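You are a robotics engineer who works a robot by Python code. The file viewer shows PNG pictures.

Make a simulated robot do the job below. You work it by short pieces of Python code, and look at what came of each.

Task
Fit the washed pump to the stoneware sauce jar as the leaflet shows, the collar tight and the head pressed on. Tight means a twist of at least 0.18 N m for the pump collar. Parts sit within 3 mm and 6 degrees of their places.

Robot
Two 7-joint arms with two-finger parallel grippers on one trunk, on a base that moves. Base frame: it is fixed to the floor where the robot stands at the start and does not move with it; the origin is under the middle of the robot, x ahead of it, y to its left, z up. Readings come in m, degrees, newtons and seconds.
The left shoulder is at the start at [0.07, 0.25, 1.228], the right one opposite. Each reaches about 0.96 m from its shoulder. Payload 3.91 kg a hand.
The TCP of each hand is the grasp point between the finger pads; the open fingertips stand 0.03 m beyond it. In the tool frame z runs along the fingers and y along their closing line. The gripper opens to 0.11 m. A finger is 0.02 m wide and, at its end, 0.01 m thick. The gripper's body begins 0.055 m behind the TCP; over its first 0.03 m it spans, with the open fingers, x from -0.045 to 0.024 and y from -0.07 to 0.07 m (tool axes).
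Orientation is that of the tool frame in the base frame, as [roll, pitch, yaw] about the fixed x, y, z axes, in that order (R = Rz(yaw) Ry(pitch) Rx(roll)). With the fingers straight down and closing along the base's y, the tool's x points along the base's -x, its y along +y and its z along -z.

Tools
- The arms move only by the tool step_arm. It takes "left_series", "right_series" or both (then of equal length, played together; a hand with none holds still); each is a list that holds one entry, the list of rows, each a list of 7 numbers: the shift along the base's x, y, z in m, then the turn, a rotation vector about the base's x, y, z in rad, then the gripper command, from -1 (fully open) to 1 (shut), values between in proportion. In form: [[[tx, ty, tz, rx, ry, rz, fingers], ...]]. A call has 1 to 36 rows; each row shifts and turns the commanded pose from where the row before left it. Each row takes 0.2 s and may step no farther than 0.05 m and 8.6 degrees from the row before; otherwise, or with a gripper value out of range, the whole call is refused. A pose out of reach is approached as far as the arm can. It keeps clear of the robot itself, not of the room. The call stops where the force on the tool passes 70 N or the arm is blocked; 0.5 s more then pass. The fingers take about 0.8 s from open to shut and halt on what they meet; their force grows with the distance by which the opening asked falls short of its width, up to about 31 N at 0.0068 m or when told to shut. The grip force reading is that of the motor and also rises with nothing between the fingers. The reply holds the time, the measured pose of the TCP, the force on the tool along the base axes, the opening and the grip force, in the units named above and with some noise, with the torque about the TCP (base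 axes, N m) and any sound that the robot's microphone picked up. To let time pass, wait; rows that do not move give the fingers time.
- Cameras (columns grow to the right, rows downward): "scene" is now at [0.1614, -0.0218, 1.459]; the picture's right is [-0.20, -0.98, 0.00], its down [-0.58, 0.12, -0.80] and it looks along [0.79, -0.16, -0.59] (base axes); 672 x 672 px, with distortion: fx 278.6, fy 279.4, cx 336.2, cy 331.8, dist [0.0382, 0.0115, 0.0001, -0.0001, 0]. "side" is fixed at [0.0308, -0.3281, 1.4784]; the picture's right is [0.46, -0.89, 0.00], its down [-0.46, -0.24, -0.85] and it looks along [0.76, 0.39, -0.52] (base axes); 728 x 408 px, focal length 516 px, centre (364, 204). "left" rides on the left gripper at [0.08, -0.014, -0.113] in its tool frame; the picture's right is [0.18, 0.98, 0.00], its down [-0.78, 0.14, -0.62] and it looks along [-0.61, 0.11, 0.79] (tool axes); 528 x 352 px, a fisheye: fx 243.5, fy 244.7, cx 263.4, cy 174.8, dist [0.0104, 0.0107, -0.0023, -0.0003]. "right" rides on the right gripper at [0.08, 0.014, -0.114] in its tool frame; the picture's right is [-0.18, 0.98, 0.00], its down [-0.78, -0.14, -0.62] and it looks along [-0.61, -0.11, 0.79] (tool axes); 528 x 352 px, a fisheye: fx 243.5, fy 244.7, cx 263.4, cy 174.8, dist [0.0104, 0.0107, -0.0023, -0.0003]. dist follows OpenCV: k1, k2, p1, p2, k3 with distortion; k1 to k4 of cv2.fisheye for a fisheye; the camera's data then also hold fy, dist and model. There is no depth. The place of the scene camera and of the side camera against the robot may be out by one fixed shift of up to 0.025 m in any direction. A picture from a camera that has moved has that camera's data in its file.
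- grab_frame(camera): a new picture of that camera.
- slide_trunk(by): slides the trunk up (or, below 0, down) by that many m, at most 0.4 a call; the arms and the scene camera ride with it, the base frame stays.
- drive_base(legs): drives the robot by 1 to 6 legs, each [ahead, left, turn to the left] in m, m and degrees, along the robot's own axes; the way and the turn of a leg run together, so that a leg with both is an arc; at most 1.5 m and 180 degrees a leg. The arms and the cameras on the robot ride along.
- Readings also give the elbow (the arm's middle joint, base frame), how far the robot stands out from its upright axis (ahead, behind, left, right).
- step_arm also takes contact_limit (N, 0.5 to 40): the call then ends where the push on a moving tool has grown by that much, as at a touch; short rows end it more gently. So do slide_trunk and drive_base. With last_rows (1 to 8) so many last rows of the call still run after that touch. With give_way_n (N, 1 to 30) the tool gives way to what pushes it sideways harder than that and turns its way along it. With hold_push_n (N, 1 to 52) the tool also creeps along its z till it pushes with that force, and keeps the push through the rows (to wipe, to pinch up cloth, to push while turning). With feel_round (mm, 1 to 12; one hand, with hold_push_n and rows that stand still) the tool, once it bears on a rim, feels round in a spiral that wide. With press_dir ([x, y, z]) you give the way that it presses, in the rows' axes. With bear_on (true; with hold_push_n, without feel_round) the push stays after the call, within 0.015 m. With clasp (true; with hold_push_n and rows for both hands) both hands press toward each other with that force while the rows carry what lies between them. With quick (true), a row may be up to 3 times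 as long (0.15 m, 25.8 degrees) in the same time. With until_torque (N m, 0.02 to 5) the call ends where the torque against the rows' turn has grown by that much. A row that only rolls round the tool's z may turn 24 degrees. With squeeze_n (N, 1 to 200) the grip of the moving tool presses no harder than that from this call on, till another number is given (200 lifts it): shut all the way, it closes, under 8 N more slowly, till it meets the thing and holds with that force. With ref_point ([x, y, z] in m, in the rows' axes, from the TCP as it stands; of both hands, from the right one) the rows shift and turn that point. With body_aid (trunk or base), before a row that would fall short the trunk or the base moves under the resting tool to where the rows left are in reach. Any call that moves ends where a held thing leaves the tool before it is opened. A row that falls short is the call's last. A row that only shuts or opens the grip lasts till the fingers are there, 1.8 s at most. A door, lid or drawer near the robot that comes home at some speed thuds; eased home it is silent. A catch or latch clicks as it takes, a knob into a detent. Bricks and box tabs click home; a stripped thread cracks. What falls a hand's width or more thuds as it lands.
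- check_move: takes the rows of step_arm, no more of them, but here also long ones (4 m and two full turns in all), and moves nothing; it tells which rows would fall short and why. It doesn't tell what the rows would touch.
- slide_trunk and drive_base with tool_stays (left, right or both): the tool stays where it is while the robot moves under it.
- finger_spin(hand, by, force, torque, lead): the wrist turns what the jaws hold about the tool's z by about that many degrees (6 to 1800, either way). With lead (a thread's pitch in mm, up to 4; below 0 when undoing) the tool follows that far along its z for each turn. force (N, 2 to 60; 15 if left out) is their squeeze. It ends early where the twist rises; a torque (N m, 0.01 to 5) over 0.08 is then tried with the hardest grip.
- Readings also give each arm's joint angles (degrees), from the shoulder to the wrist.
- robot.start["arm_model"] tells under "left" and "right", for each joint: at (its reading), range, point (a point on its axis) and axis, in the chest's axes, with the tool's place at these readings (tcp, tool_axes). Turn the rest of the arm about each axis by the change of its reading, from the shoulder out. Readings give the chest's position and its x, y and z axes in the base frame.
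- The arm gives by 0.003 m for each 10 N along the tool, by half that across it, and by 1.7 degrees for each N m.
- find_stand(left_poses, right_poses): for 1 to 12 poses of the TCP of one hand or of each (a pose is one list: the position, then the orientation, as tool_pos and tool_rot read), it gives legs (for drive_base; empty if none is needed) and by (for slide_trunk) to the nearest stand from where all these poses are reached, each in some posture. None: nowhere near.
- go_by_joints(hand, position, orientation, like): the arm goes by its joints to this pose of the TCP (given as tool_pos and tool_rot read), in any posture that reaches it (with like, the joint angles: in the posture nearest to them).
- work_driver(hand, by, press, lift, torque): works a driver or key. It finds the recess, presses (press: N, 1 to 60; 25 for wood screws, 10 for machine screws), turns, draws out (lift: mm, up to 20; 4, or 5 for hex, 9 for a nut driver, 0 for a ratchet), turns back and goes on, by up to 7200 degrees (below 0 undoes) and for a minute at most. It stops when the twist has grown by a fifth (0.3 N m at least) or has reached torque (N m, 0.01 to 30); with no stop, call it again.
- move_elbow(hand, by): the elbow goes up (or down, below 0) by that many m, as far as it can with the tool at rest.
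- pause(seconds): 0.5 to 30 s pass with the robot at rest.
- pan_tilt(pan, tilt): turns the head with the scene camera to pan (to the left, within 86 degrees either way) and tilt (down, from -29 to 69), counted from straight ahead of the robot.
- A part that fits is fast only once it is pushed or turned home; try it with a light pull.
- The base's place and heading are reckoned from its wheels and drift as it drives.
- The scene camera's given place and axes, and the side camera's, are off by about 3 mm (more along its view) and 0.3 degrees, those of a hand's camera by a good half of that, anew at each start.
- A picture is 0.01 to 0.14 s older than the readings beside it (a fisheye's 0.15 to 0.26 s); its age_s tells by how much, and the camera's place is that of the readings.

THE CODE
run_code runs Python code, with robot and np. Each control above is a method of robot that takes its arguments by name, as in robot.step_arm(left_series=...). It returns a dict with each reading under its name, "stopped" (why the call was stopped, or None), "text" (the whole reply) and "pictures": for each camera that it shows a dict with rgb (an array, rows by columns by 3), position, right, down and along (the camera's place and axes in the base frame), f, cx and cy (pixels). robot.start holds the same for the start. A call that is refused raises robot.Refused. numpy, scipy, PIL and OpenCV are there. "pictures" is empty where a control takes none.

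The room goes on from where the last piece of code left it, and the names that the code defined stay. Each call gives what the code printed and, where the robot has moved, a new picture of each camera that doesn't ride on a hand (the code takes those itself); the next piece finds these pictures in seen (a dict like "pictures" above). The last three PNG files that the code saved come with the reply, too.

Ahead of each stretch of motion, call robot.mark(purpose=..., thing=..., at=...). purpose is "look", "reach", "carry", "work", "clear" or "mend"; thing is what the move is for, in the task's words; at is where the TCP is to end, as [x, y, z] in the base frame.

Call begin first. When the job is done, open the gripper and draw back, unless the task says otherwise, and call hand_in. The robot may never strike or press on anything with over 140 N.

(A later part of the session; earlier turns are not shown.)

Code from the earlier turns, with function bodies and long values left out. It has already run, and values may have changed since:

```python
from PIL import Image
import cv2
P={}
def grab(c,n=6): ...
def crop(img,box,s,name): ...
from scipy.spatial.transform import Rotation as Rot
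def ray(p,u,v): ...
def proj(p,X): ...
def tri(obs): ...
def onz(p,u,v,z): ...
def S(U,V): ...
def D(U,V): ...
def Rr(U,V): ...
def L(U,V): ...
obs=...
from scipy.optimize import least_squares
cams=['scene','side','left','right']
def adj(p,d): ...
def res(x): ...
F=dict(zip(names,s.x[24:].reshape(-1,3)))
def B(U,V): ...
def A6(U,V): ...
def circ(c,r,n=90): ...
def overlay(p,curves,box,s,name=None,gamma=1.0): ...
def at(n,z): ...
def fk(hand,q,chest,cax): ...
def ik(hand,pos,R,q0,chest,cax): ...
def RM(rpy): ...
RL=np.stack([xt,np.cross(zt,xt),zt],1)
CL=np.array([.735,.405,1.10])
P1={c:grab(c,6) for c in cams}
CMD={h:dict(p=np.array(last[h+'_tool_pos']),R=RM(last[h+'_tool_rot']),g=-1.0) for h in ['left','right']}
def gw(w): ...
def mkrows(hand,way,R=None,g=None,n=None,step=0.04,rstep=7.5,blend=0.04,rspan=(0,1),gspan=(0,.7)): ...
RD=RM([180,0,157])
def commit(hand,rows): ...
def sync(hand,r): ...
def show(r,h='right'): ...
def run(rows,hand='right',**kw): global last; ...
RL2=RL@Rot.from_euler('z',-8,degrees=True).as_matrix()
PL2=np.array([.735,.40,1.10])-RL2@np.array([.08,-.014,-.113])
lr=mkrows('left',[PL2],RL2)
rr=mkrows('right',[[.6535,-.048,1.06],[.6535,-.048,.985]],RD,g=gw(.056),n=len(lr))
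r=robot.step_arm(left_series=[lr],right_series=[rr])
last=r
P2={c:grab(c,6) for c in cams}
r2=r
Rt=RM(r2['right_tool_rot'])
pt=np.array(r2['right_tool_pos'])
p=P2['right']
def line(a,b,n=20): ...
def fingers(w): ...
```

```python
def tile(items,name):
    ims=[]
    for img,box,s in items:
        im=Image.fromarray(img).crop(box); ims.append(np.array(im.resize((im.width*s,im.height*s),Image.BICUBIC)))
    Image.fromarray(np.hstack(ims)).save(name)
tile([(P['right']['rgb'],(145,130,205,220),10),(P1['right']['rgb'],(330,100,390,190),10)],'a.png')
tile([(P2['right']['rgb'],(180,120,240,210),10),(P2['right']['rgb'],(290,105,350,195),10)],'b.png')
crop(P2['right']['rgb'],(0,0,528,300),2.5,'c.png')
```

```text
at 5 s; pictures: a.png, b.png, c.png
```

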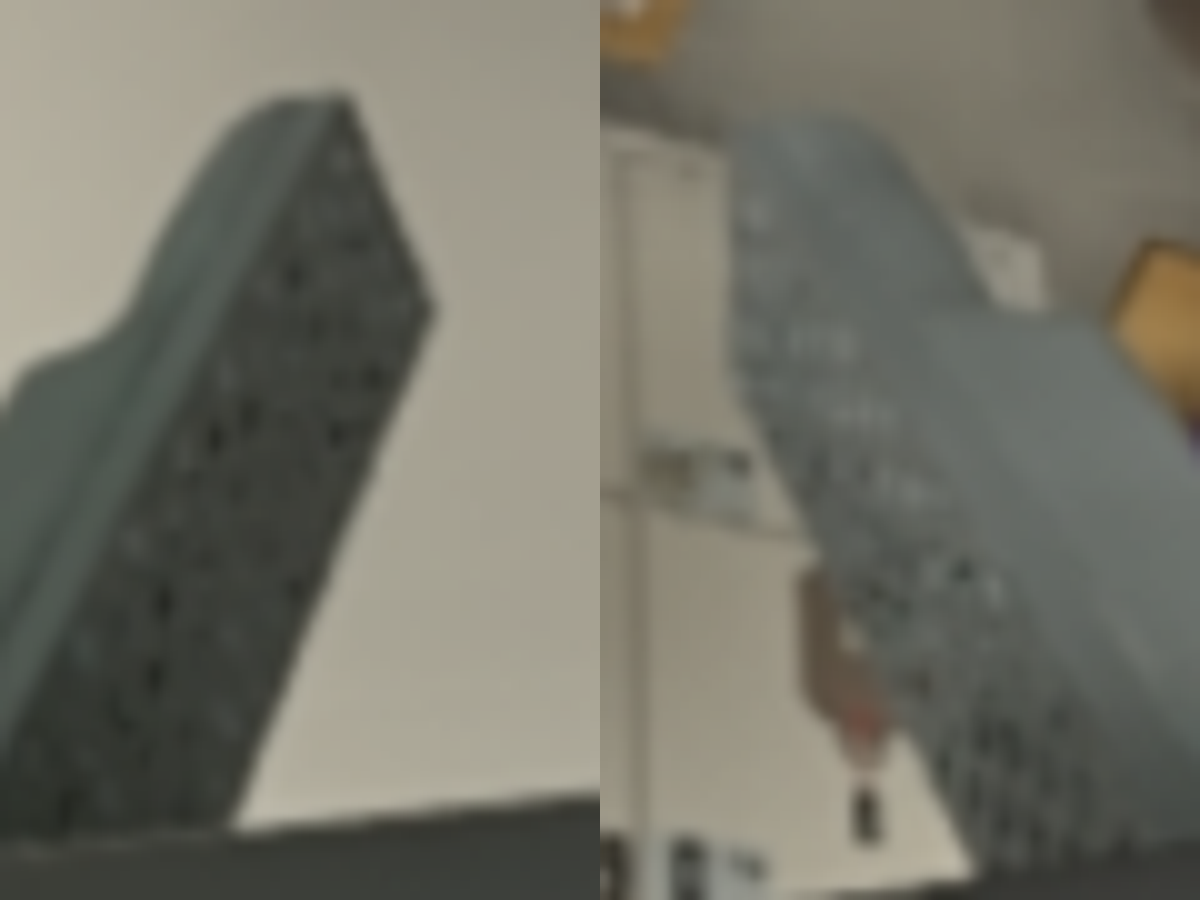

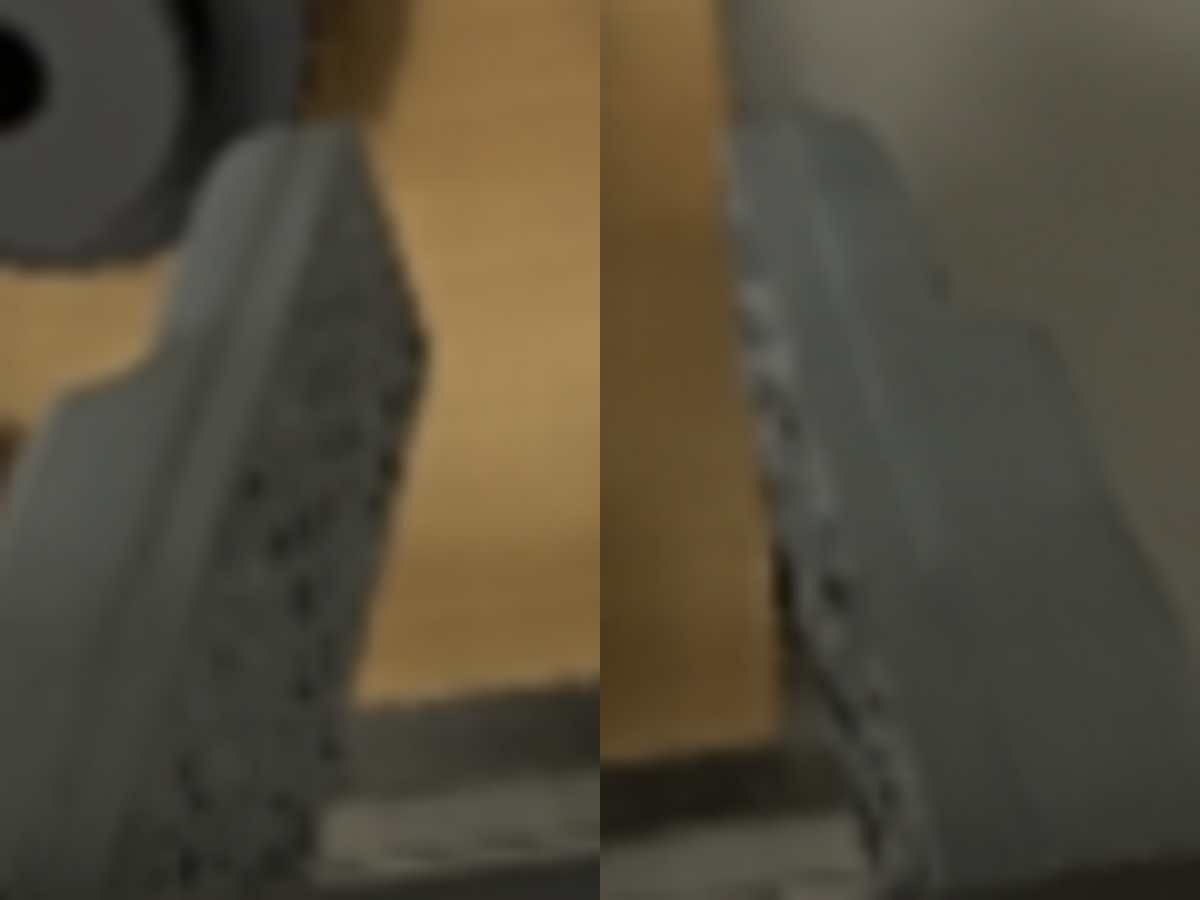

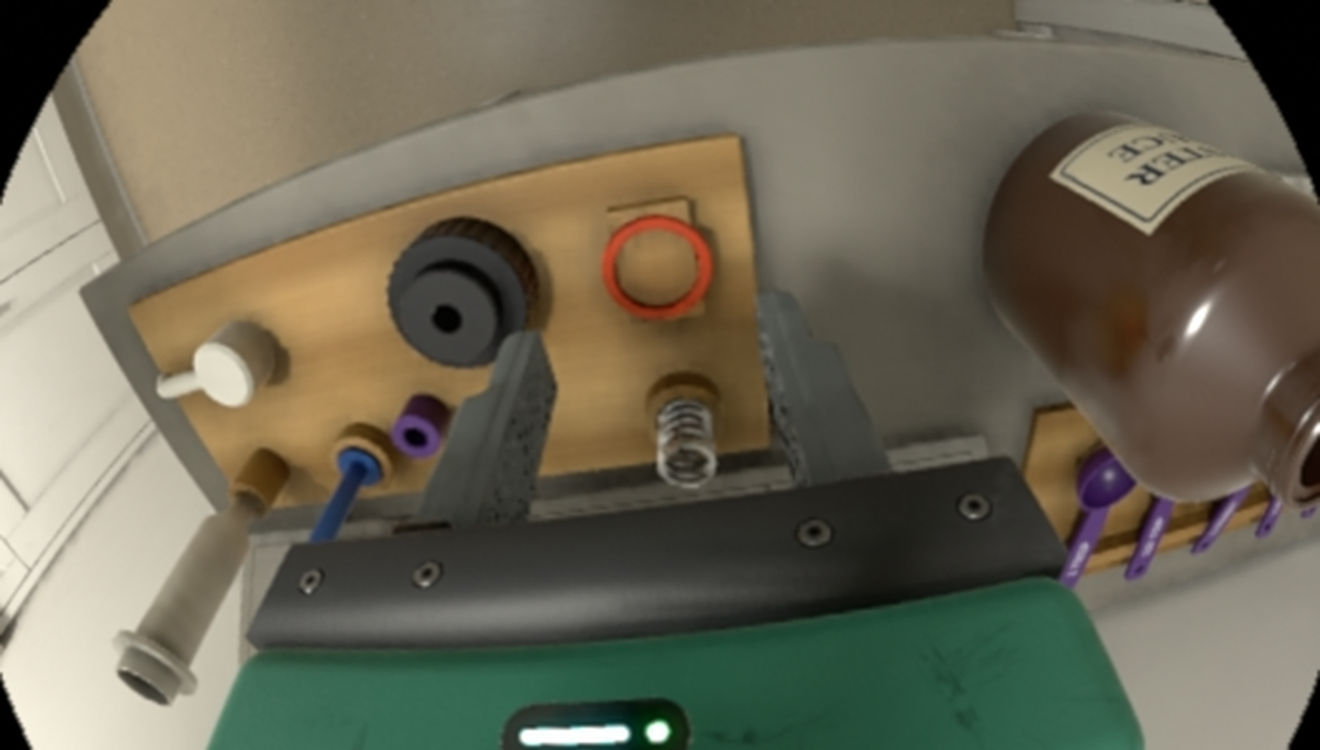

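```python
OBS=[]
for n,o in obs.items():
    for c,uv in o.items(): OBS.append((P[c],c,0,n,np.array(uv),0.5))
def add(p,c,box,s,pts,sig=0.4):
    for n,(U,V) in pts.items(): OBS.append((p,c,1,n,np.array([box[0]+U/s-.5,box[1]+V/s-.5]),sig))
add(P1['right'],'right',(190,0),5,dict(b_nr=(113,54),b_nl=(840,241),b_fl=(733,531),head=(259,187),collar=(574,257),ring=(739,311),sleeve=(433,356),barrel=(94,425),jar=(1246,594)))
add(P1['right'],'right',(190,0),5,dict(stem=(317,420),ball=(524,414),spring=(703,480)),.7)
add(P1['scene'],'scene',(300,270),5,dict(b_nl=(170,902),b_nr=(887,1054),b_fr=(833,765),b_fl=(228,660),ring=(263,821),collar=(428,832),sleeve=(520,761),ball=(431,724),stem=(634,656),barrel=(831,599),head=(709,893)))
add(P1['scene'],'scene',(235,360),11,dict(jar=(384,208)))
add(P1['scene'],'scene',(300,270),5,dict(spring=(285,662)),.8)
add(P2['right'],'right',(150,45),6,dict(ring=(677,369),collar=(172,495),sleeve=(98,780),b_nl=(877,53),spring=(748,848)),.3)
add(P2['right'],'right',(0,0),2.5,dict(b_nr=(130,307),head=(221,376),barrel=(147,685),b_fl=(770,447)),.6)
add(P2['left'],'left',(200,20),12,dict(jar=(335,462)),.5)
add(P2['left'],'left',(60,0),4,dict(b_nl=(947,65),collar=(797,49)),.7)
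# camera pose in tool frame
def camR(p): return np.stack([p['right'],p['down'],p['along']],1)
def orth(M): u,_,vt=np.linalg.svd(M); return u@vt
RCT=orth(np.mean([RM(rr_['right_tool_rot']).T@camR(pp['right']) for rr_,pp in [(robot.start,P),(r2,P2)]]+[RM([-180,-.1,-179.9]).T@camR(P1['right'])],0)); PCT=np.array([.0799,.0144,-.1135])
CT=dict(P2['right']); CT.update(position=PCT,right=RCT[:,0],down=RCT[:,1],along=RCT[:,2])
FO=[(.11,-1,1,145+34.7,130+8.8),(.11,-1,-1,145+44.2,130+31.0),(.11,1,1,330+12.4,100+12.4),(.11,1,-1,330+13.0,100+37.5),
    (.056,-1,1,180+35.7,120+11.7),(.056,-1,-1,180+43.2,120+34.8),(.056,1,1,290+12.4,105+12.4)]
FL=[(.11,-1,-1,145+23.3,130+82.5),(.11,1,-1,330+37.6,100+87),(.056,-1,-1,180+31.2,120+86),(.056,1,-1,290+27.5,105+88.5),(.11,-1,1,145+0,130+76.5)]
SC=[(-1,0,310,580),(-1,1,428,574),(1,1,814,532),(1,0,974,506)]
def adjc(p,d,dr=None):
    q=dict(p); C=orth(camR(p)); pos=np.array(p['position'])+C@d[:3]; C=C@Rot.from_rotvec(d[3:]).as_matrix()
    if dr is not None:
        Rz=Rot.from_rotvec([0,0,dr[2]]).as_matrix(); pos=Rz@pos+[dr[0],dr[1],0]; C=Rz@C
    q.update(position=pos,right=C[:,0],down=C[:,1],along=C[:,2]); return q
def BA(verbose=True):
    global CAL,FP,DR
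    nm=sorted({o[3] for o in OBS})
    groups={}
    for o in OBS: groups.setdefault(id(o[0]),[]).append(o)
    def res(x):
        D={c:x[6*i:6*i+6] for i,c in enumerate(cams)}; dr=x[24:27]; e,hw,tz=x[27:30]; sx,sz,sy0,sy1=x[30:34]; fz=x[34:39]; X=dict(zip(nm,x[39:].reshape(-1,3))); r=[]
        for g in groups.values():
            p,c,ep=g[0][:3]; q=adjc(p,D[c],dr if (ep==0 or c=='side') else None)
            r+=list(((proj(q,[X[o[3]] for o in g])-np.array([o[4] for o in g]))/np.array([o[5] for o in g])[:,None]).ravel())
        for i,c in enumerate(cams): r+=list(D[c][:3]/(0.015 if i<2 else 0.002))+list(D[c][3:]/np.radians(.3 if i<2 else .2))
        r+=list(dr/[.002,.002,.003])+[e/.002,(hw-.01)/.001,(tz-.03)/.0005]
        q=adjc(CT,D['right'])
        r+=list((proj(q,[[sx_*hw,sy*(w/2+e),tz] for w,sy,sx_,u,v in FO])+.5-np.array(FO)[:,3:]).ravel()/.4)
        r+=list((proj(q,[[f[2]*hw,f[1]*(f[0]/2+e),z] for f,z in zip(FL,fz)])+.5-np.array(FL)[:,3:]).ravel()/.5)
        r+=list((proj(q,[[sx,a*[sy0,sy1][b],sz] for a,b,u,v in SC])+.5-np.array(SC)[:,2:]/2.5).ravel()/.7)
        zs=[X[k][2] for k in ['b_nl','b_nr','b_fl','b_fr']]; r+=list((np.array(zs)-np.mean(zs))/.0003)
        return np.array(r)
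    x0=np.r_[np.zeros(27),0,.01,.03,.02,-.06,.055,.035,np.full(5,-.02),np.array([F[n] if n in F else tri([(o[0],*o[4]) for o in OBS if o[3]==n])[0] for n in nm]).ravel()]
    s=least_squares(res,x0,x_scale=1e-3,loss='soft_l1',f_scale=1.5); x=s.x
    CAL={c:x[6*i:6*i+6] for i,c in enumerate(cams)}; DR=x[24:27]; FP=x[27:34]
    sd=np.sqrt(np.diag(np.linalg.inv(s.jac.T@s.jac)))
    for n,X,e in zip(nm,x[39:].reshape(-1,3),sd[39:].reshape(-1,3)):
        F[n]=X
        if verbose: print(n,X,(e*1000).round(1))
    print('cost',s.cost,len(s.fun),'max',np.abs(s.fun).max(),np.abs(s.fun).argmax())
    if verbose: print(CAL,DR,FP)
BA()
def cal(p,c): return adjc(p,CAL[c],DR if c=='side' else None)
def tcp_of(p):
    Rt=orth(camR(p))@RCT.T; return np.array(p['position'])-Rt@PCT,Rt
print(tcp_of(P2['right']), adjc(CT,CAL['right'])['position'])
```

```text
b_fl [ 0.7529 -0.0533  0.8879] [0.8 0.7 1.1]
b_fr [ 0.6379 -0.3186  0.8879] [1.  0.9 1.1]
b_nl [0.6303 0.0002 0.8878] [0.4 0.4 1. ]
b_nr [ 0.5157 -0.2652  0.8877] [0.7 0.7 1. ]
ball [ 0.6841 -0.1373  0.9045] [0.9 0.7 1.4]
barrel [ 0.6264 -0.271   1.024 ] [0.8 0.6 1.1]
collar [ 0.6211 -0.1124  0.9179] [0.4 0.5 1. ]
head [ 0.5773 -0.2199  0.9125] [0.7 0.6 1.1]
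jar [0.7353 0.1168 1.0227] [0.8 0.8 0.9]
ring [ 0.6523 -0.0473  0.8999] [0.5 0.4 1.3]
sleeve [ 0.6543 -0.169   0.908 ] [0.5 0.6 1. ]
spout [ 0.5581 -0.2698  0.897 ] [2.  0.8 2.5]
spring [ 0.7113 -0.0732  0.9305] [1.5 0.9 2.2]
stem [ 0.653  -0.2108  0.9731] [0.8 0.7 1.2]
cost 29.843359855865113 226 max 2.1965000274973554 153
{'scene': array([-0.0075,  0.0132, -0.0076,  0.0021, -0.0022,  0.0008]), 'side': array([-0.0087,  0.0112, -0.003 , -0.    , -0.0031,  0.0012]), 'left': array([-0.0007, -0.0001,  0.0007, -0.0009,  0.0019, -0.0028]), 'right': array([ 0.0024,  0.0004,  0.0013, -0.0051, -0.0018, -0.0016])} [-0.0031  0.0008 -0.0009] [ 0.0009  0.0095  0.0301  0.0231 -0.0639  0.0461  0.0252]
(array([ 0.6514, -0.0481,  0.9843]), array([[-0.9211,  0.3894, -0.0014],
       [ 0.3894,  0.9211,  0.0021],
       [ 0.0021,  0.0014, -1.    ]])) [ 0.0784  0.0166 -0.1127]
at 5 s; pictures: none, as the robot has not moved
```

```python
def meas():
    p=robot.grab_frame(camera='right')['pictures']['right']; t,Rt=tcp_of(p); CMD['right']['p']=t; CMD['right']['R']=Rt; return t,Rt
def rpy(Rt): return Rot.from_matrix(Rt).as_euler('xyz',degrees=True).round(2)
def go(way,R=None,g=None,mk={},**kw):
    meas(); r=run(mkrows('right',way,R,g,**mk),**kw); t,Rt=meas(); print('  tcp',t,rpy(Rt),'err mm',((t-np.array(way[-1]))*1000).round(1)); return r
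G=[F['ring'][0],F['ring'][1],.9290]
robot.mark(purpose='reach',thing='gasket ring of the pump',at=G)
go([G],RD,gw(.050),mk=dict(step=.02))
P3={c:grab(c,6) for c in ['right','scene']}; print(tcp_of(P3['right'])[0])
q=cal(P3['right'],'right'); t,Rt=tcp_of(P3['right'])
overlay(q,[c@Rt.T+t for c in fingers(.0518)]+[circ(F['ring']+[0,0,.0015],.019),circ(F['ring']+[0,0,.0015],.015)],(200,90,330,180),10,'a.png');
```

```text
t 6.6 stopped None | pos [0.6525, -0.0482, 0.9297] rot [180.0, -0.2, 157.0] F [0.2, -0.5, -0.7] T [-0.01, -0.01, 0.02] w 0.05 gf 0.1 q [82.6, 36.2, -97.7, 112.2, -100.2, 81.0, -79.9] | cmd [ 0.6523 -0.0473  0.929 ] chest [0.1527, 0.071, 1.2274]
  >> right joints allow a turn about the tool's z of: [260.0, -90.0]
  tcp [ 0.6539 -0.0468  0.9302] [-179.99   -0.17  157.05] err mm [1.7 0.5 1.2]
[ 0.6539 -0.0468  0.9302]
at 7 s; pictures: scene, side, a.png
```

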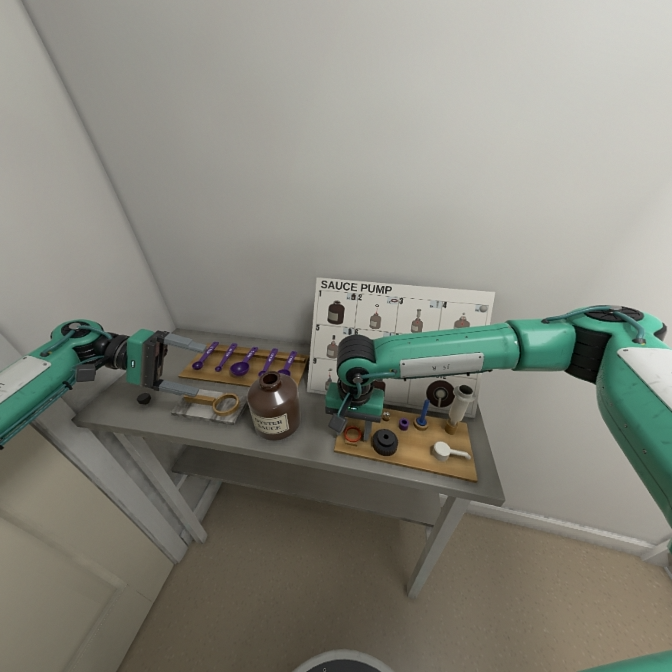

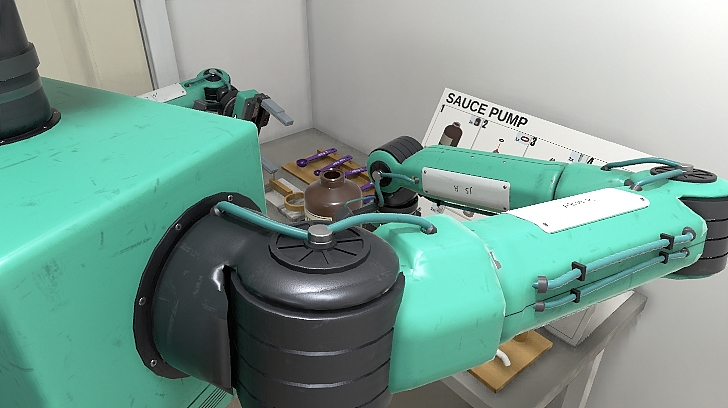

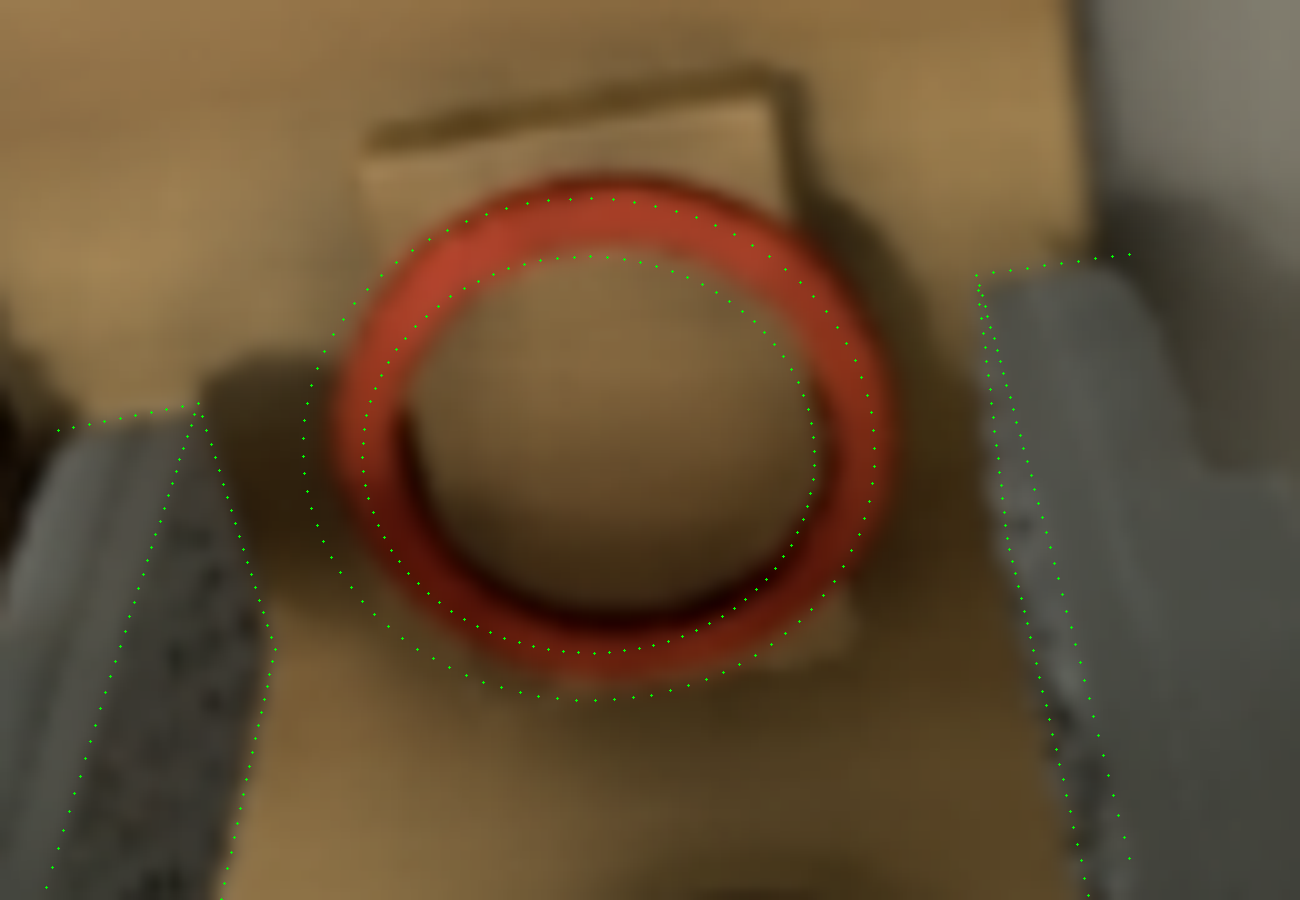

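```python
import time
def redc(p,box=(200,90,330,180)):
    a=p['rgb'][box[1]:box[3],box[0]:box[2]].astype(float); w=np.clip((a[...,0]+5)/(a[...,1]+5)-1.8,0,.4)
    yy,xx=np.mgrid[box[1]:box[3],box[0]:box[2]]; return np.array([(w*xx).sum(),(w*yy).sum()])/w.sum()
print(redc(P3['right']))
for i in range(5):
    rr=robot.grab_frame(camera='right'); p=rr['pictures']['right']; print(tcp_of(p)[0],rpy(tcp_of(p)[1]),p['age_s'],redc(p),{k:v for k,v in rr.items() if k!='pictures'}); time.sleep(.4)
```

```text
[261.3251 132.7602]
[ 0.6539 -0.0468  0.9302] [-179.99   -0.17  157.05] 0.237 [261.3683 132.7851] {'stopped': None, 'text': 'taken', 'taken': ''}
[ 0.6539 -0.0468  0.9302] [-179.99   -0.17  157.05] 0.237 [261.3408 132.7797] {'stopped': None, 'text': 'taken', 'taken': ''}
[ 0.6539 -0.0468  0.9302] [-179.99   -0.17  157.05] 0.237 [261.2857 132.7837] {'stopped': None, 'text': 'taken', 'taken': ''}
[ 0.6539 -0.0468  0.9302] [-179.99   -0.17  157.05] 0.237 [261.3264 132.7807] {'stopped': None, 'text': 'taken', 'taken': ''}
[ 0.6539 -0.0468  0.9302] [-179.99   -0.17  157.05] 0.237 [261.3577 132.7894] {'stopped': None, 'text': 'taken', 'taken': ''}
at 7 s; pictures: none, as the robot has not moved
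```

```python
ks=['ring','collar','sleeve','b_nl','head','b_nr']
uv=proj(q,[F[k] for k in ks]); print(dict(zip(ks,uv.round(1).tolist())))
def patches(q,X,name,h=20,s=8,gamma=.8):
    ims=[];bs=[]
    for x in X:
        u,v=proj(q,x)[0].round().astype(int); b=(u-h,v-h,u+h,v+h); bs.append(b)
        im=overlay(q,[],b,s,gamma=gamma).copy(); c=(proj(q,x)[0]+.5-b[:2])*s; cv2.drawMarker(im,(int(c[0]),int(c[1])),(0,255,0),cv2.MARKER_CROSS,10,1); ims.append(im)
    while len(ims)%3: ims.append(ims[0]*0)
    Image.fromarray(np.vstack([np.hstack(ims[i:i+3]) for i in range(0,len(ims),3)])).save(name); return bs
print(patches(q,[F[k] for k in ks],'a.png',h=32,s=6))
print(patches(cal(P2['right'],'right'),[F[k] for k in ks],'b.png',h=32,s=6))
```

```text
{'ring': [258.3, 134.8], 'collar': [152.3, 162.7], 'sleeve': [145.5, 211.1], 'b_nl': [301.8, 65.6], 'head': [58.0, 181.1], 'b_nr': [21.3, 146.2]}
[(np.int64(226), np.int64(103), np.int64(290), np.int64(167)), (np.int64(120), np.int64(131), np.int64(184), np.int64(195)), (np.int64(114), np.int64(179), np.int64(178), np.int64(243)), (np.int64(270), np.int64(34), np.int64(334), np.int64(98)), (np.int64(26), np.int64(149), np.int64(90), np.int64(213)), (np.int64(-11), np.int64(114), np.int64(53), np.int64(178))]
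[(np.int64(230), np.int64(74), np.int64(294), np.int64(138)), (np.int64(146), np.int64(95), np.int64(210), np.int64(159)), (np.int64(134), np.int64(142), np.int64(198), np.int64(206)), (np.int64(263), np.int64(21), np.int64(327), np.int64(85)), (np.int64(56), np.int64(118), np.int64(120), np.int64(182)), (np.int64(19), np.int64(91), np.int64(83), np.int64(155))]
at 7 s; pictures: a.png, b.png
```

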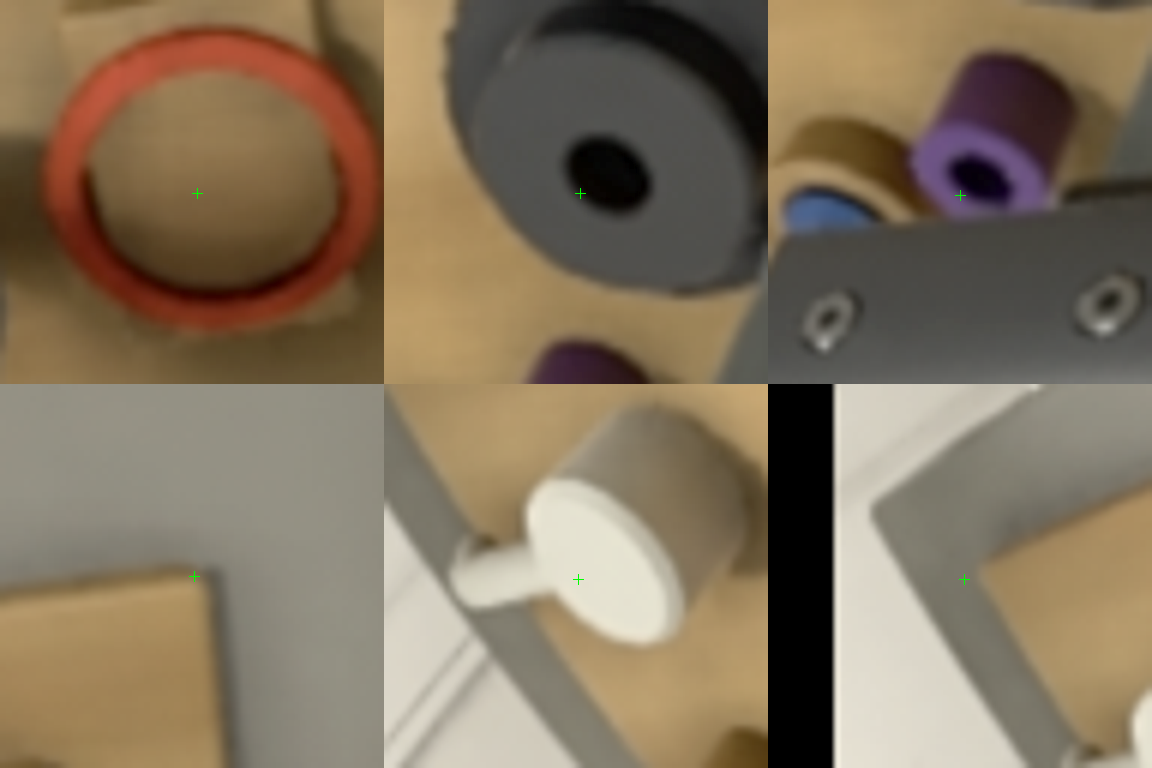

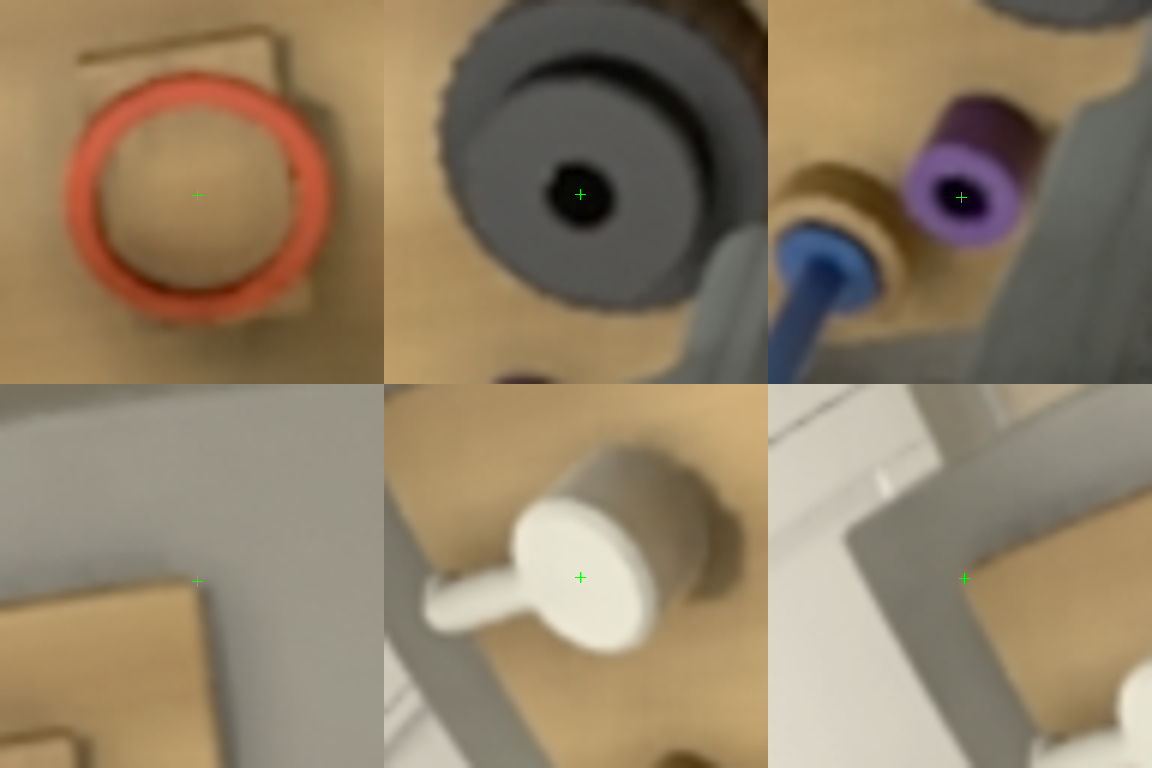

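```python
o3={'ring':((226,103),(213,181)),'collar':((120,131),(607-384,174)),'sleeve':((114,179),(981-768,178)),'b_nl':((270,34),(207,568-384)),'head':((26,149),(604-384,560-384)),'b_nr':((-11,114),(980-768,567-384))}
uv3={k:np.array(b)+np.array(U)/6-.5 for k,(b,U) in o3.items()}
def resect(q,pts,rot=True):
    def f(d): return np.r_[((proj(adj(q,d),[x for x,_ in pts])-np.array([u for _,u in pts]))/.4).ravel(),d[3:]/np.radians(.05)]
    s=least_squares(f,np.zeros(6),x_scale=1e-3); return s.x,s.fun
d,f=resect(q,[(F[k],uv3[k]) for k in uv3]); print(d,f.round(1)); print('tcp by picture',t+d[:3])
```

```text
[-0.0011 -0.0015  0.0039 -0.0002  0.      0.0002] [ 0.6 -1.5  0.2 -0.3 -0.4 -0.3 -0.2  1.  -1.6  1.5  1.4  0.1 -0.3  0.
  0.2]
tcp by picture [ 0.6528 -0.0483  0.9341]
at 7 s; pictures: none, as the robot has not moved
```

```python
r=robot.pause(seconds=.5); last=r; show(r)
P4={c:grab(c,6) for c in ['right','scene','left']}; print(tcp_of(P4['right'])[0],P4['right']['age_s'],redc(P4['right']))
q=cal(P4['right'],'right'); t,Rt=tcp_of(P4['right'])
print(np.array(patches(q,[F[k] for k in ks],'a.png',h=32,s=6))[:,:2].tolist())
print(P2['left']['position'],P4['left']['position'],P2['left']['along'],P4['left']['along'])
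crop(P4['left']['rgb'],(200,20,270,95),12,'c.png')
```

```text
t 7.1 stopped None | pos [0.6524, -0.0481, 0.93] rot [179.9, -0.2, 157.0] F [-1.0, -0.7, 0.7] T [0.03, 0.01, -0.02] w 0.05 gf 0.0 q [82.7, 36.2, -97.7, 112.2, -100.2, 81.0, -79.8] | cmd [ 0.6539 -0.0468  0.9302] chest [0.1527, 0.071, 1.2274]
[ 0.6538 -0.0468  0.9304] 0.248 [259.9461 135.8379]
[[226, 103], [120, 131], [114, 179], [270, 34], [26, 149], [-11, 114]]
[0.7348 0.399  1.0995] [0.735  0.3992 1.0993] [ 0.418  -0.7862 -0.4552] [ 0.418  -0.7861 -0.4555]
at 7 s; pictures: scene, side, a.png, c.png
```

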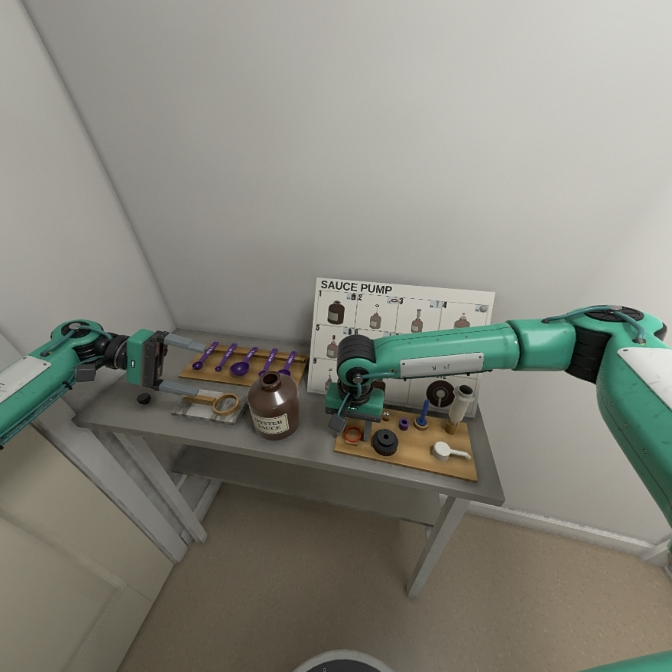

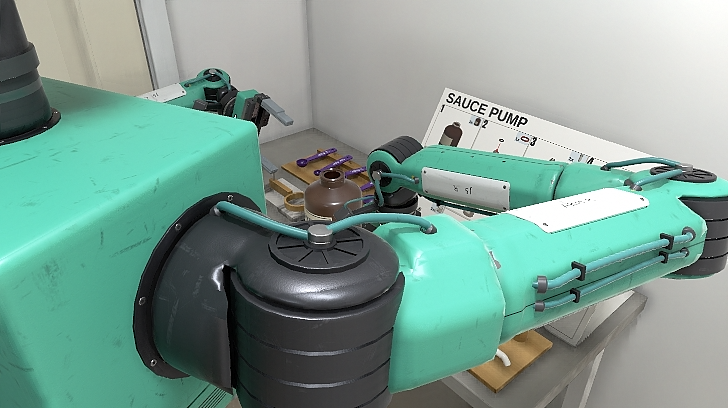

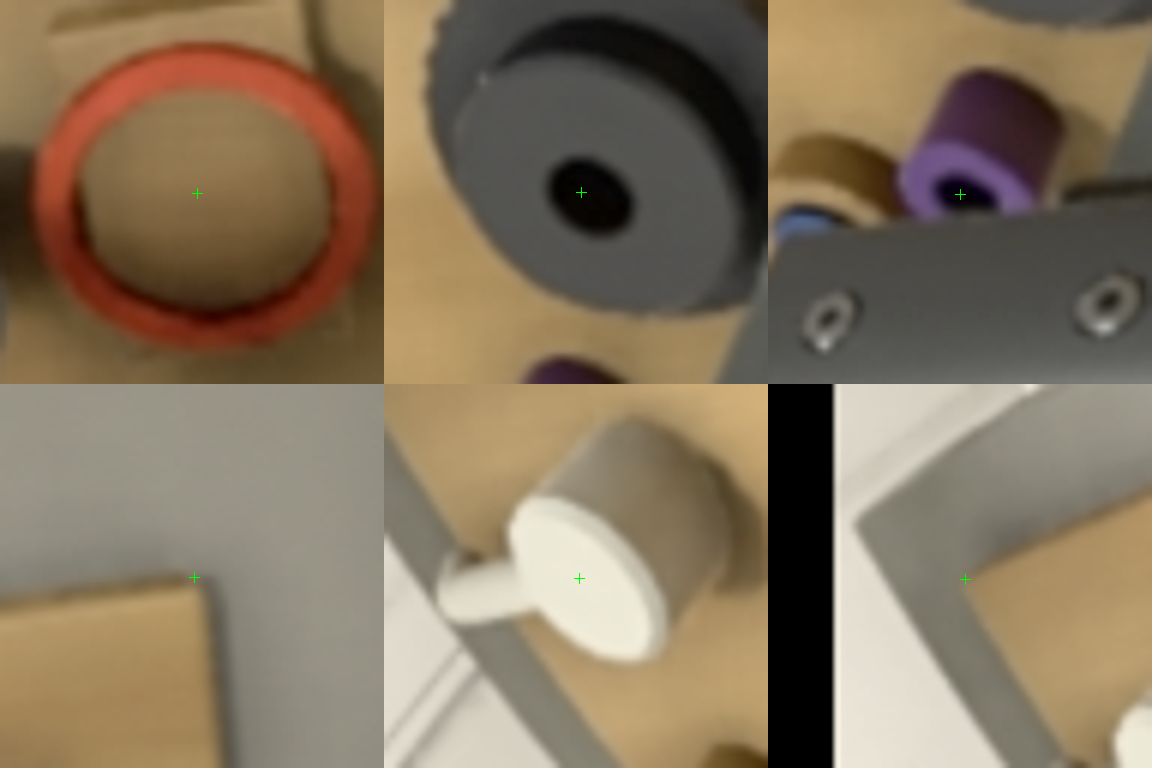

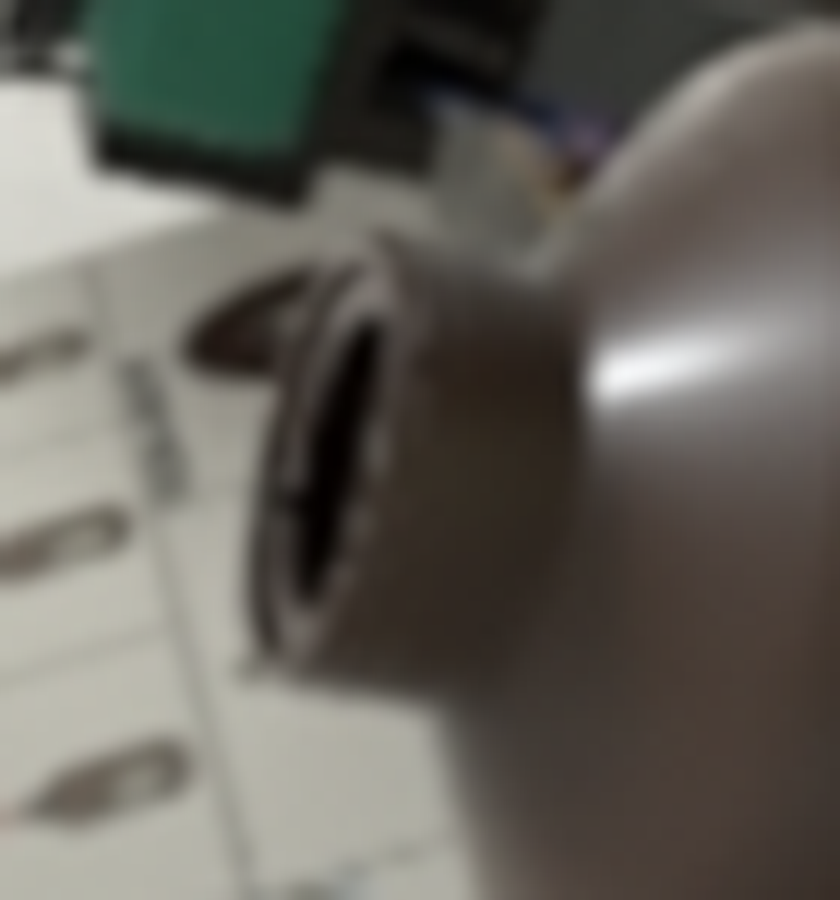

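```python
o4={'ring':((226,103),(205,198)),'collar':((120,131),(591-384,197)),'sleeve':((114,179),(968-768,197)),'b_nl':((270,34),(203,581-384)),'head':((26,149),(586-384,579-384)),'b_nr':((-11,114),(963-768,582-384))}
uv4={k:np.array(b)+np.array(U)/6-.5 for k,(b,U) in o4.items()}
d,f=resect(q,[(F[k],uv4[k]) for k in uv4]); print(d,f.round(1)); print('tcp by picture',t+d[:3])
from scipy.ndimage import map_coordinates
def fitcirc(q,c,rad,feat,sign,arc=(0,360),span=.0025,n=72,free_r=True,it=3):
    # horizontal circle at the height c[2]; edge = extreme of sign*d(feat)/dr
    c=np.array(c,float); arcs=arc if isinstance(arc,list) else [arc]
    th=np.radians(np.concatenate([np.linspace(a,b,n//len(arcs),endpoint=False) for a,b in arcs])); U=np.stack([np.cos(th),np.sin(th),0*th],1)
    for _ in range(it):
        dr=np.linspace(-span,span,61); E=[]
        for u in U:
            uv=proj(q,c+np.outer(rad+dr,u)); v=map_coordinates(feat,[uv[:,1],uv[:,0]],order=1,mode='nearest'); g=np.clip(sign*np.gradient(v),0,None)
            g=np.clip(g-.4*g.max(),0,None)+1e-12; E.append((c+u*(rad+(g*dr).sum()/g.sum()))[:2])
        E=np.array(E)
        s=least_squares(lambda x:np.r_[np.linalg.norm(E-x[:2],axis=1)-x[2],(x[2]-rad)*(0 if free_r else 30)],np.r_[c[:2],rad],loss='cauchy',f_scale=.0003,x_scale=1e-3)
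        c[:2]=s.x[:2]; rad=s.x[2]
    return c,round(rad,5),round(float(np.median(np.abs(s.fun))),5)
def ch(p,w): return p['rgb'].astype(float)@np.array(w,float)
for pp in (P2,P4):
    qq=cal(pp['right'],'right'); print(fitcirc(qq,[.6523,-.0473,.9005],.019,ch(qq,[1,-1.4,0]),-1),fitcirc(qq,[.6523,-.0473,.9005],.0148,ch(qq,[0,1,0]),-1))
```

```text
[-0.0009 -0.0006 -0.0002  0.0001 -0.0002  0.0002] [ 0.5 -0.4 -0.6 -0.4 -0.5  0.2  0.1  0.2 -0.9  1.   2.  -0.3  0.1 -0.3
  0.2]
tcp by picture [ 0.6529 -0.0474  0.9302]
(array([ 0.6529, -0.0477,  0.9005]), np.float64(0.01927), 0.00011) (array([ 0.6526, -0.0477,  0.9005]), np.float64(0.01396), 0.00015)
(array([ 0.6538, -0.0472,  0.9005]), np.float64(0.01941), 0.00013) (array([ 0.6535, -0.0469,  0.9005]), np.float64(0.01385), 0.00018)
at 7 s; pictures: none, as the robot has not moved
```

```python
r=run([[0,-.0003,-.0022,0,0,0,gw(.05)],[0,0,0,0,0,0,1],[0,0,0,0,0,0,1],[0,0,0,0,0,0,1]],squeeze_n=7)
P5={c:grab(c,6) for c in ['right']}; q=cal(P5['right'],'right'); t,Rt=tcp_of(P5['right']); print(t)
c,rad,e=fitcirc(q,[t[0],t[1],.9005],.019,ch(q,[1,-1.4,0]),-1); print(c,rad,e,Rt.T@(c-t))
overlay(q,[c_@Rt.T+t for c_ in fingers(r['right_gripper_width']+.0018)]+[circ(c,rad)],(200,90,330,180),8,'a.png');
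```

```text
t 8.8 stopped None | pos [0.6527, -0.0475, 0.9271] rot [-180.0, 0.1, 157.2] F [-0.7, -0.3, -0.2] T [-0.02, 0.02, 0.02] w 0.0376 gf 6.8 q [82.6, 36.3, -97.9, 112.4, -100.6, 81.0, -79.7] | cmd [ 0.6539 -0.0471  0.928 ] chest [0.1527, 0.071, 1.2274]
  >> right joints allow a turn about the tool's z of: [260.0, -90.0]
[ 0.6533 -0.0475  0.9293]
[ 0.6545 -0.0485  0.9005] 0.01973 0.00035 [-0.0015 -0.0004  0.0288]
at 9 s; pictures: scene, side, a.png
```

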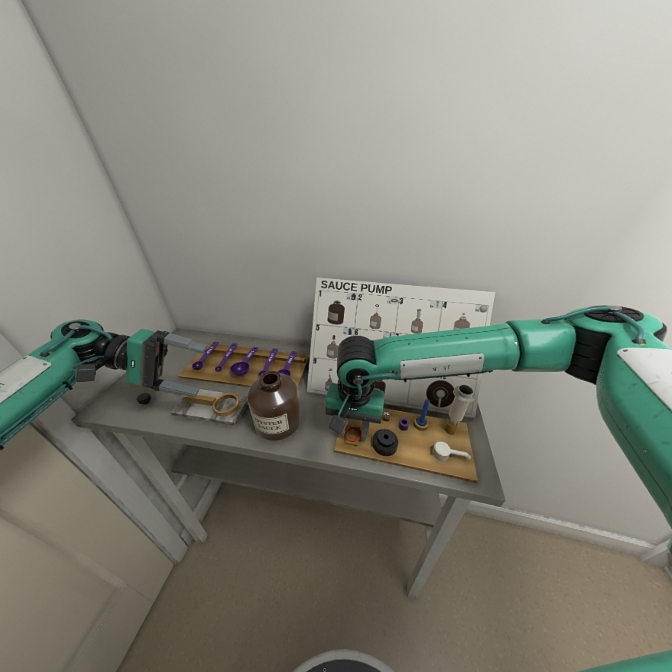

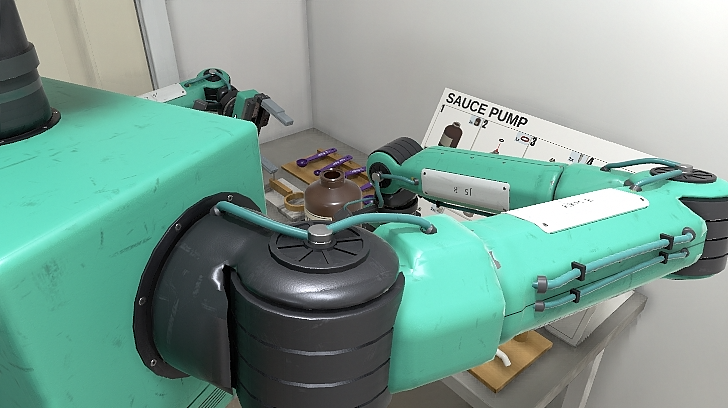

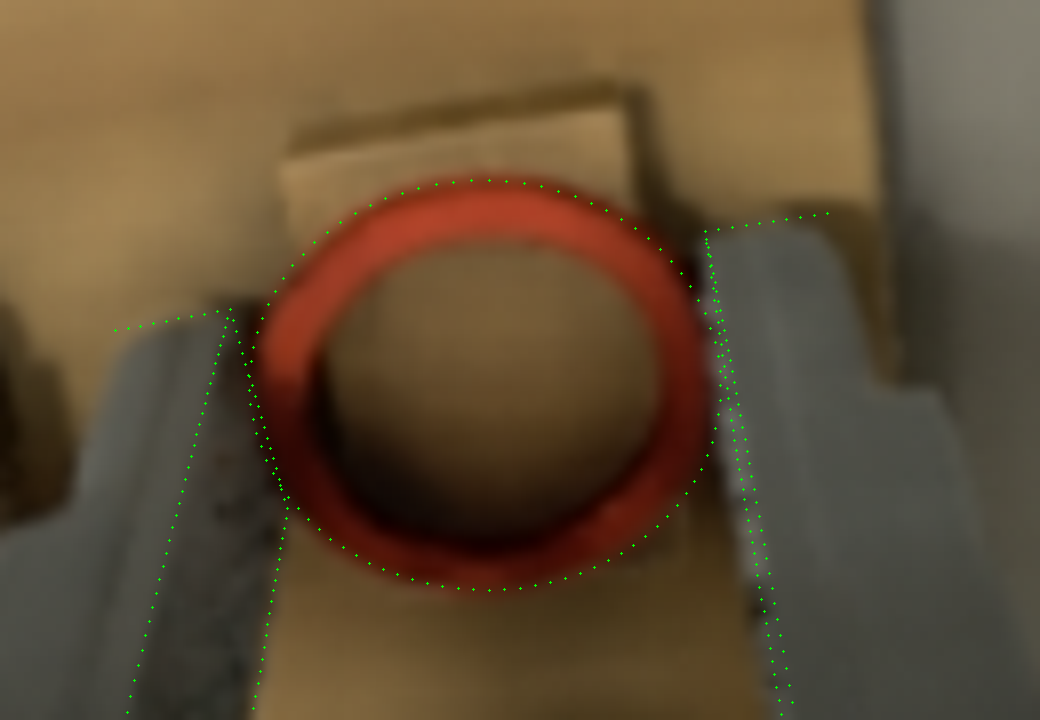

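```python
CMD['right']['p']=np.array([.6530,-.0475,.9280]); CMD['right']['R']=RM([180,0,157.1])
def still(n=2,g=None): return [[0,0,0,0,0,0,CMD['right']['g'] if g is None else g] for _ in range(n)]
def fuse(r,k=.35):
    p=robot.grab_frame(camera='right')['pictures']['right']; t,Rt=tcp_of(p); m=(t+np.array(r['right_tool_pos']))/2; c=CMD['right']
    c['p']=c['p']+k*(m-c['p']); Rm=orth(Rt+RM(r['right_tool_rot'])); c['R']=orth((1-k)*c['R']+k*Rm); print('  cam-tcp',t,'est',c['p'],rpy(c['R']))
def go(way,R=None,g=None,mk={},hold=1,pre=[],post=[],**kw):
    if pre: CMD['right']['g']=pre[-1][6]
    rows=mkrows('right',way,R,g,**mk); rows=pre+rows+still(hold,rows[-1][6])+post
    r=run(rows,**kw); fuse(r,.5 if r['stopped'] else .35); return r
def look(cs=('right','left')):
    o={c:cal(grab(c,6),c) for c in cs}
    if 'right' in o:  # place the camera from the fused tool pose
        c=CMD['right']; ct=adjc(CT,CAL['right']); o['right']['position']=c['p']+c['R']@ct['position']
        for k in ['right','down','along']: o['right'][k]=c['R']@ct[k]
    if 'left' in o:
        for k in ['position','right','down','along']: o['left'][k]=QL[k]
    o['t']=CMD['right']['p'].copy(); o['R']=CMD['right']['R'].copy(); return o
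QL=cal(P4['left'],'left')
J=F['jar'].copy()
robot.mark(purpose='carry',thing='gasket ring of the pump',at=[J[0],J[1],1.056])
p0=CMD['right']['p']
go([[p0[0],p0[1],1.078],[J[0]-.001,J[1]+.0005,1.072]],RD,mk=dict(blend=.07),hold=2)
V=look(); V6=V
overlay(V['right'],[circ(J,.0155),circ(J+[0,0,.002],.022)],(200,70,330,180),9,'a.png',gamma=.7)
overlay(V['left'],[c_@V['R'].T+V['t'] for c_ in fingers(.0394)]+[circ(J+[0,0,.002],.022)],(160,10,270,100),10,'b.png',gamma=.7);
```

```text
t 11.4 stopped None | pos [0.7372, 0.1181, 1.0709] rot [-180.0, 0.1, 157.1] F [-0.8, 0.2, 0.4] T [-0.01, -0.02, 0.01] w 0.0371 gf 5.5 q [93.7, 10.8, -89.4, 85.3, -86.8, 91.6, -82.5] | cmd [0.7343 0.1173 1.072 ] chest [0.152, 0.0708, 1.2267]
  >> right joints allow a turn about the tool's z of: [250.0, -80.0]
  cam-tcp [0.7363 0.1186 1.0711] est [0.7352 0.1177 1.0717] [-180.      0.02  157.04]
at 11 s; pictures: scene, side, a.png, b.png
```

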